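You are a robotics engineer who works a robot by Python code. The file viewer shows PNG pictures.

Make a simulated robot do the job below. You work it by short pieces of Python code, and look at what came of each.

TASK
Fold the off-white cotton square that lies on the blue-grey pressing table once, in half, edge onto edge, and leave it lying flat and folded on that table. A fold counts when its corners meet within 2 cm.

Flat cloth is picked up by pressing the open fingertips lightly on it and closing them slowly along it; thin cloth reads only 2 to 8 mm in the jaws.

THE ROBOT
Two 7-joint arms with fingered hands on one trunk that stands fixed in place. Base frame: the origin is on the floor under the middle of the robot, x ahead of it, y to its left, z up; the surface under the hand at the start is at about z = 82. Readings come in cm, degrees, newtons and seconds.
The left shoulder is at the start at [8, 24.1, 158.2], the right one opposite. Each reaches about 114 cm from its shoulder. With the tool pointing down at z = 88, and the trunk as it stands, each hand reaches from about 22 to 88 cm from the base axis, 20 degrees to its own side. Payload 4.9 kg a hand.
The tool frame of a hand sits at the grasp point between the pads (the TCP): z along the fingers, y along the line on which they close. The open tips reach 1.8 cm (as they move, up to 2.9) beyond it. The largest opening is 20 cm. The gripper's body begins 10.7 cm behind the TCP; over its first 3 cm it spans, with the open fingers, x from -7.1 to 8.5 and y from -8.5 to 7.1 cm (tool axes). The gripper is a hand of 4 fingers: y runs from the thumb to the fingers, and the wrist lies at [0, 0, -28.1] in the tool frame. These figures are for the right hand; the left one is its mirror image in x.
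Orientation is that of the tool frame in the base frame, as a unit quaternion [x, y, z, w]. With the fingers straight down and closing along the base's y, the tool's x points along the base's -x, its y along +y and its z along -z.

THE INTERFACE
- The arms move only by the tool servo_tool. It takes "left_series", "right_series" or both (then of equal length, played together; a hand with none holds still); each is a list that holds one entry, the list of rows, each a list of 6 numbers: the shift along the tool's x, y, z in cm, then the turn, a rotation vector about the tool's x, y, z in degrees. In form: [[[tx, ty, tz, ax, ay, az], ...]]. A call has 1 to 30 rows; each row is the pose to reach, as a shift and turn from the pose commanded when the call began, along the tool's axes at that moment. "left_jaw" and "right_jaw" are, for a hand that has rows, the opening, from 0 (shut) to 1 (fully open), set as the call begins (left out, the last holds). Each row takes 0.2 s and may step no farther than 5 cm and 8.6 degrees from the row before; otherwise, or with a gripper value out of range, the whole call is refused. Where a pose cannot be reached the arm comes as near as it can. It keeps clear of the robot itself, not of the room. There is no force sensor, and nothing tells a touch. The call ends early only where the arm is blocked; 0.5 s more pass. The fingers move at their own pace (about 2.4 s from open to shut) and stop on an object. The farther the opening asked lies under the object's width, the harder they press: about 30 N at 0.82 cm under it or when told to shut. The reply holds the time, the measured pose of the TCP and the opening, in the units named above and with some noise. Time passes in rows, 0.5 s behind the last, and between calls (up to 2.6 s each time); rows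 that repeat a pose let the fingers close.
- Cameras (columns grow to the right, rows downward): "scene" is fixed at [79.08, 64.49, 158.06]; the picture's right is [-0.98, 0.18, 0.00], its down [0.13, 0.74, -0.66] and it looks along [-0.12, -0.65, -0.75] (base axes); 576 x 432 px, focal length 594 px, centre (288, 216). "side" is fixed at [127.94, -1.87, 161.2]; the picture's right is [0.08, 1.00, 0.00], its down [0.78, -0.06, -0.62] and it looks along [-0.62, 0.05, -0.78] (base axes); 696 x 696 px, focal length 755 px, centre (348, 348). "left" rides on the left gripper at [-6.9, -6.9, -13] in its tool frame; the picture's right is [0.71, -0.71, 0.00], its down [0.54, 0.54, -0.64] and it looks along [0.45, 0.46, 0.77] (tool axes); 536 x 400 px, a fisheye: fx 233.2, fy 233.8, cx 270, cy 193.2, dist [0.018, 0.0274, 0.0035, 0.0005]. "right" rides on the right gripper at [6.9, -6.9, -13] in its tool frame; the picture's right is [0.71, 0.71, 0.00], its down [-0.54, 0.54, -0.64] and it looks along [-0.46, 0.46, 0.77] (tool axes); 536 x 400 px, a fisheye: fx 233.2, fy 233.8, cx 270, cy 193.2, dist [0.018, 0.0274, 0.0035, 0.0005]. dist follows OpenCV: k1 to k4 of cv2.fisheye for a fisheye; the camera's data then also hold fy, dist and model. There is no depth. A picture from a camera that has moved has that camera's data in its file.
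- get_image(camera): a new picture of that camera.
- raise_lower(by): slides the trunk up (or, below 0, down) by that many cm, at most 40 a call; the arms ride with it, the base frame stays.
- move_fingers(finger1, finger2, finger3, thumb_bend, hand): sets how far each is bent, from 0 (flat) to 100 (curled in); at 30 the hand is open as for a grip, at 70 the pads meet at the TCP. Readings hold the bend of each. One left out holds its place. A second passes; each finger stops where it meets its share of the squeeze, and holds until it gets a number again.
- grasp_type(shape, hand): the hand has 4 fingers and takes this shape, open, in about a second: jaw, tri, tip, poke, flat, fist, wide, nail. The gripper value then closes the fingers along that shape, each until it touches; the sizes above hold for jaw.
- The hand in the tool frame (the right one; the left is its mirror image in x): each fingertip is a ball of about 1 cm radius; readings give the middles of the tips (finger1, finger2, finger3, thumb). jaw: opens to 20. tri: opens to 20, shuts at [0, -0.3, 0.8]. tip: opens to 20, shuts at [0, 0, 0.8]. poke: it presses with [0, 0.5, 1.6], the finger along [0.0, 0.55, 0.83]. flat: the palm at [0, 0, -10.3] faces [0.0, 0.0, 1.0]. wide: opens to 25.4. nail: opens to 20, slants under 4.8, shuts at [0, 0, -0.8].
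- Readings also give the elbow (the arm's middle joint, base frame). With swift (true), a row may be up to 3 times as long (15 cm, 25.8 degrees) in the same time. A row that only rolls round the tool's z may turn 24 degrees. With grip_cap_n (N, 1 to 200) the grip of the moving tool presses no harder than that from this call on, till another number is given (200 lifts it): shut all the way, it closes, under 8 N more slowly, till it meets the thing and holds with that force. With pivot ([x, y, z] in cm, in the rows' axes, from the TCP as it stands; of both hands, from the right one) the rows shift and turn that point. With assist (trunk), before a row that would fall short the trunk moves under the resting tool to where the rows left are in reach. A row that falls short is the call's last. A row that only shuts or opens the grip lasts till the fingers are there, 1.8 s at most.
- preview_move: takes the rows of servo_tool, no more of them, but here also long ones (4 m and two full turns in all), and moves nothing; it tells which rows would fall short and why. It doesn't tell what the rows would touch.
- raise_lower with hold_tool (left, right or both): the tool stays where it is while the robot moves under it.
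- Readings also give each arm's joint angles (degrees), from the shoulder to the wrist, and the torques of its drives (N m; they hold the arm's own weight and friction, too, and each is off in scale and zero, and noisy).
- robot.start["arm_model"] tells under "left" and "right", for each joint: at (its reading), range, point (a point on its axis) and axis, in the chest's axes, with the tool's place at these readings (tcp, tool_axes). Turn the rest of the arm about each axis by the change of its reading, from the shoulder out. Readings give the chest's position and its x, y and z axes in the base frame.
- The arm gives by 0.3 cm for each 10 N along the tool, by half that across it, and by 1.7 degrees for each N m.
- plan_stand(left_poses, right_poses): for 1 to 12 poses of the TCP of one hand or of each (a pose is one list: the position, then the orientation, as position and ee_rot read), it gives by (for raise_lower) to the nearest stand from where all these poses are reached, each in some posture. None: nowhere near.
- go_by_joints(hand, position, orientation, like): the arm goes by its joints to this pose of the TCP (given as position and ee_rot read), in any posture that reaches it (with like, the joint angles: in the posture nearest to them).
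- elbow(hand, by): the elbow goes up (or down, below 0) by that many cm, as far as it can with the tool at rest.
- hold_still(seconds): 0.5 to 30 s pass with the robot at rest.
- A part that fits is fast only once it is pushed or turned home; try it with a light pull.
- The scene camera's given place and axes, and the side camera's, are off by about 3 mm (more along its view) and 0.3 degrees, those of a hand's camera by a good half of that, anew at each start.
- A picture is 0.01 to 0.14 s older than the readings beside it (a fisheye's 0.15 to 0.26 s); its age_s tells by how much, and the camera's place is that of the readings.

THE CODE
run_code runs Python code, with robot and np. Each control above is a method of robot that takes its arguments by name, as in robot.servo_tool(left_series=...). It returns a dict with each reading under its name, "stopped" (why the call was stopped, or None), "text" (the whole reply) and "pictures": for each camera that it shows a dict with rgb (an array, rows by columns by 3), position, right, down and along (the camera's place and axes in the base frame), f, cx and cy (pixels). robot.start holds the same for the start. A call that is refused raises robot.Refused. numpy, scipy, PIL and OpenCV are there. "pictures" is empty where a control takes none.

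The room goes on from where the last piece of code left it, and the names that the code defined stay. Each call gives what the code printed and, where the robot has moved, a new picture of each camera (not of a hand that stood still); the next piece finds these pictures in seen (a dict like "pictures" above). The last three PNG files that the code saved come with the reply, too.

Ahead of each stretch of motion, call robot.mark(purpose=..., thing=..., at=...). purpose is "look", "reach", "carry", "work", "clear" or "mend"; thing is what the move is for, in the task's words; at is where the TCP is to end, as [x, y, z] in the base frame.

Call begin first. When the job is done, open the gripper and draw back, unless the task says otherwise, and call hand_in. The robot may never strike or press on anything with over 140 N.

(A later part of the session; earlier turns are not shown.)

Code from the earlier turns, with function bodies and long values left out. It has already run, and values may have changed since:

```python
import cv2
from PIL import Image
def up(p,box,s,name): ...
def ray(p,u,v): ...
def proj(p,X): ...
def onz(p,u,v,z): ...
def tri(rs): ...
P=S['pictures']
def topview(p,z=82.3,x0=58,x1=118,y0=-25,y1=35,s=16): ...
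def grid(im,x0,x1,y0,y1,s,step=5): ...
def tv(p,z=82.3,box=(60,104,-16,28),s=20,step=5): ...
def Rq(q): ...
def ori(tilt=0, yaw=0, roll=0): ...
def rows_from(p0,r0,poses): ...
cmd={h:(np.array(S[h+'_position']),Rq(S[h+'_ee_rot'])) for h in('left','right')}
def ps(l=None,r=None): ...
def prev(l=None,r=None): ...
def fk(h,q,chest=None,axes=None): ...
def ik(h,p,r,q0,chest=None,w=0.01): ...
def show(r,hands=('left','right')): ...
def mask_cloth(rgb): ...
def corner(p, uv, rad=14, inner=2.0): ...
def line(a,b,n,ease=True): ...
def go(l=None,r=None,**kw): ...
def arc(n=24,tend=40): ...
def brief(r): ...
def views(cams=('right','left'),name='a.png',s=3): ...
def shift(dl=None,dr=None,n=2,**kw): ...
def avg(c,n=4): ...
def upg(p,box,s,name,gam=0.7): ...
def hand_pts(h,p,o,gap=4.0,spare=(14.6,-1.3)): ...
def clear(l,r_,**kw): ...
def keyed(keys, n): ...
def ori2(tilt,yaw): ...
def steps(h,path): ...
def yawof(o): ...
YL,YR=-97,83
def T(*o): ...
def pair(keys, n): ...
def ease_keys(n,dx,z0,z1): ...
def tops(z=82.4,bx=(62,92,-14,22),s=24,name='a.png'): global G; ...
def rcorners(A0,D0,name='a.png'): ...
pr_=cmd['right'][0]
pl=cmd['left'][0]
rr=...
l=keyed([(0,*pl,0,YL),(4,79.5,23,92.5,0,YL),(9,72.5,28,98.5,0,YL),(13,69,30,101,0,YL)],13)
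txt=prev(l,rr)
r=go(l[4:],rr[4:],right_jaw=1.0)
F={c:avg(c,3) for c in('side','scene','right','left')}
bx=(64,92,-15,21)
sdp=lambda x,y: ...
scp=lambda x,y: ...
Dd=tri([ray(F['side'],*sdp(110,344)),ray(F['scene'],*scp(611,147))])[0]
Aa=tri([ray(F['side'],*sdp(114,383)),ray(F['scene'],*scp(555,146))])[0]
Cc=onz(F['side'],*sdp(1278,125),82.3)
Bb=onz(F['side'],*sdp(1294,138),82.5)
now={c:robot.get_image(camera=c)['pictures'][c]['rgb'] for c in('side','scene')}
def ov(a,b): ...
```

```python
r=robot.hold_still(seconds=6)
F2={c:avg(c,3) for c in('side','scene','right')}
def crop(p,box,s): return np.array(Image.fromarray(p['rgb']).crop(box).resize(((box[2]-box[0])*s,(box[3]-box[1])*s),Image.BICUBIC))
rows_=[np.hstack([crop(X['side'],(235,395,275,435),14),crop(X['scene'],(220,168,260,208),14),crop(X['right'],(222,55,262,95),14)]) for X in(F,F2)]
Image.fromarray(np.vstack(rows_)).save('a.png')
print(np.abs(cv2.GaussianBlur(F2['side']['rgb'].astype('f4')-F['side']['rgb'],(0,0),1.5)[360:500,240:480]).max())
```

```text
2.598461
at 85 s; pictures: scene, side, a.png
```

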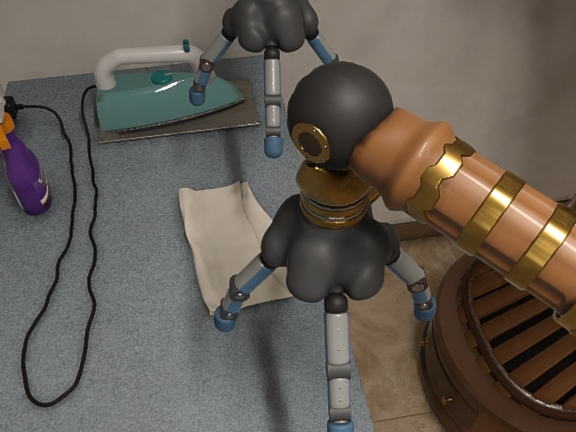

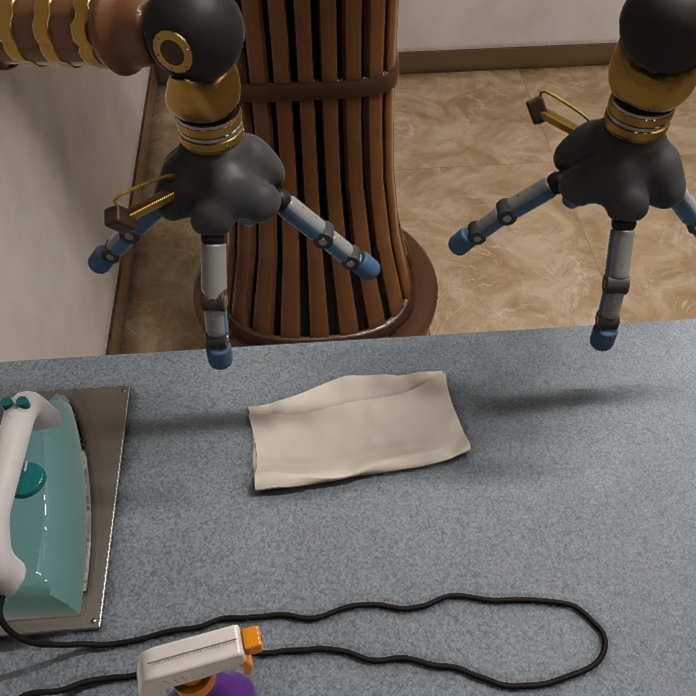

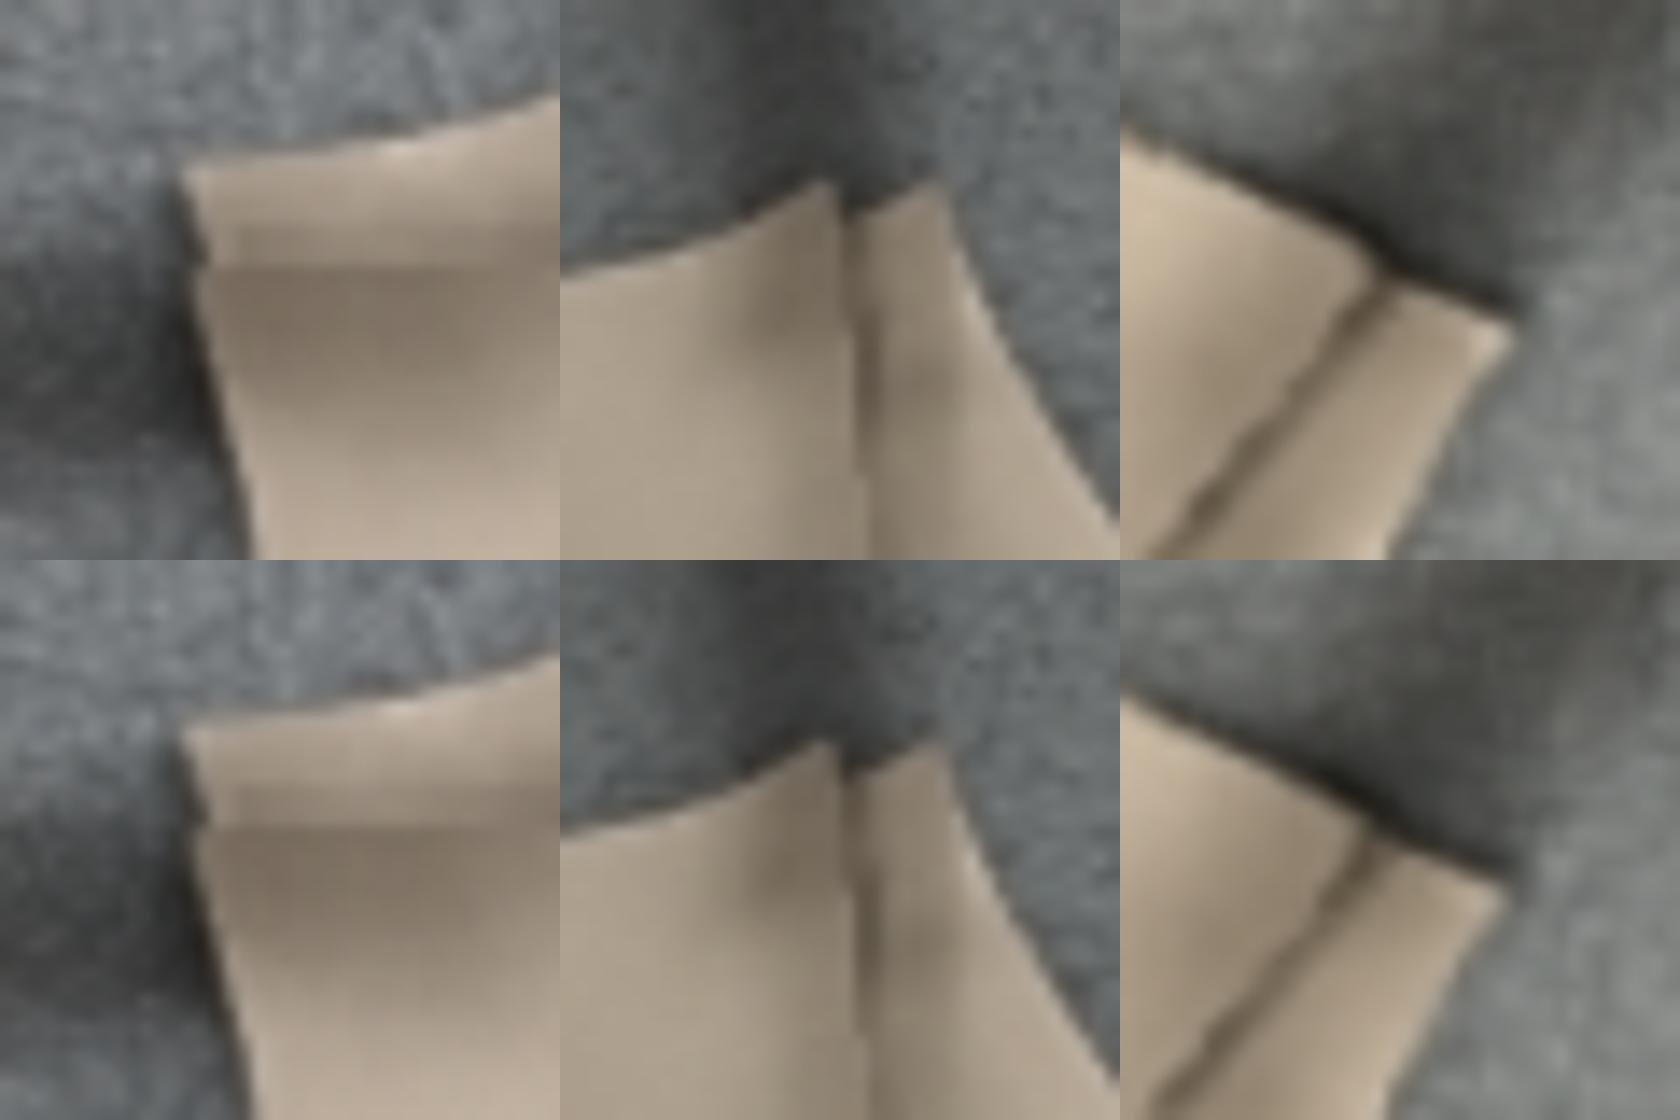

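Request:
hand_in()

```text
Handed in.
```

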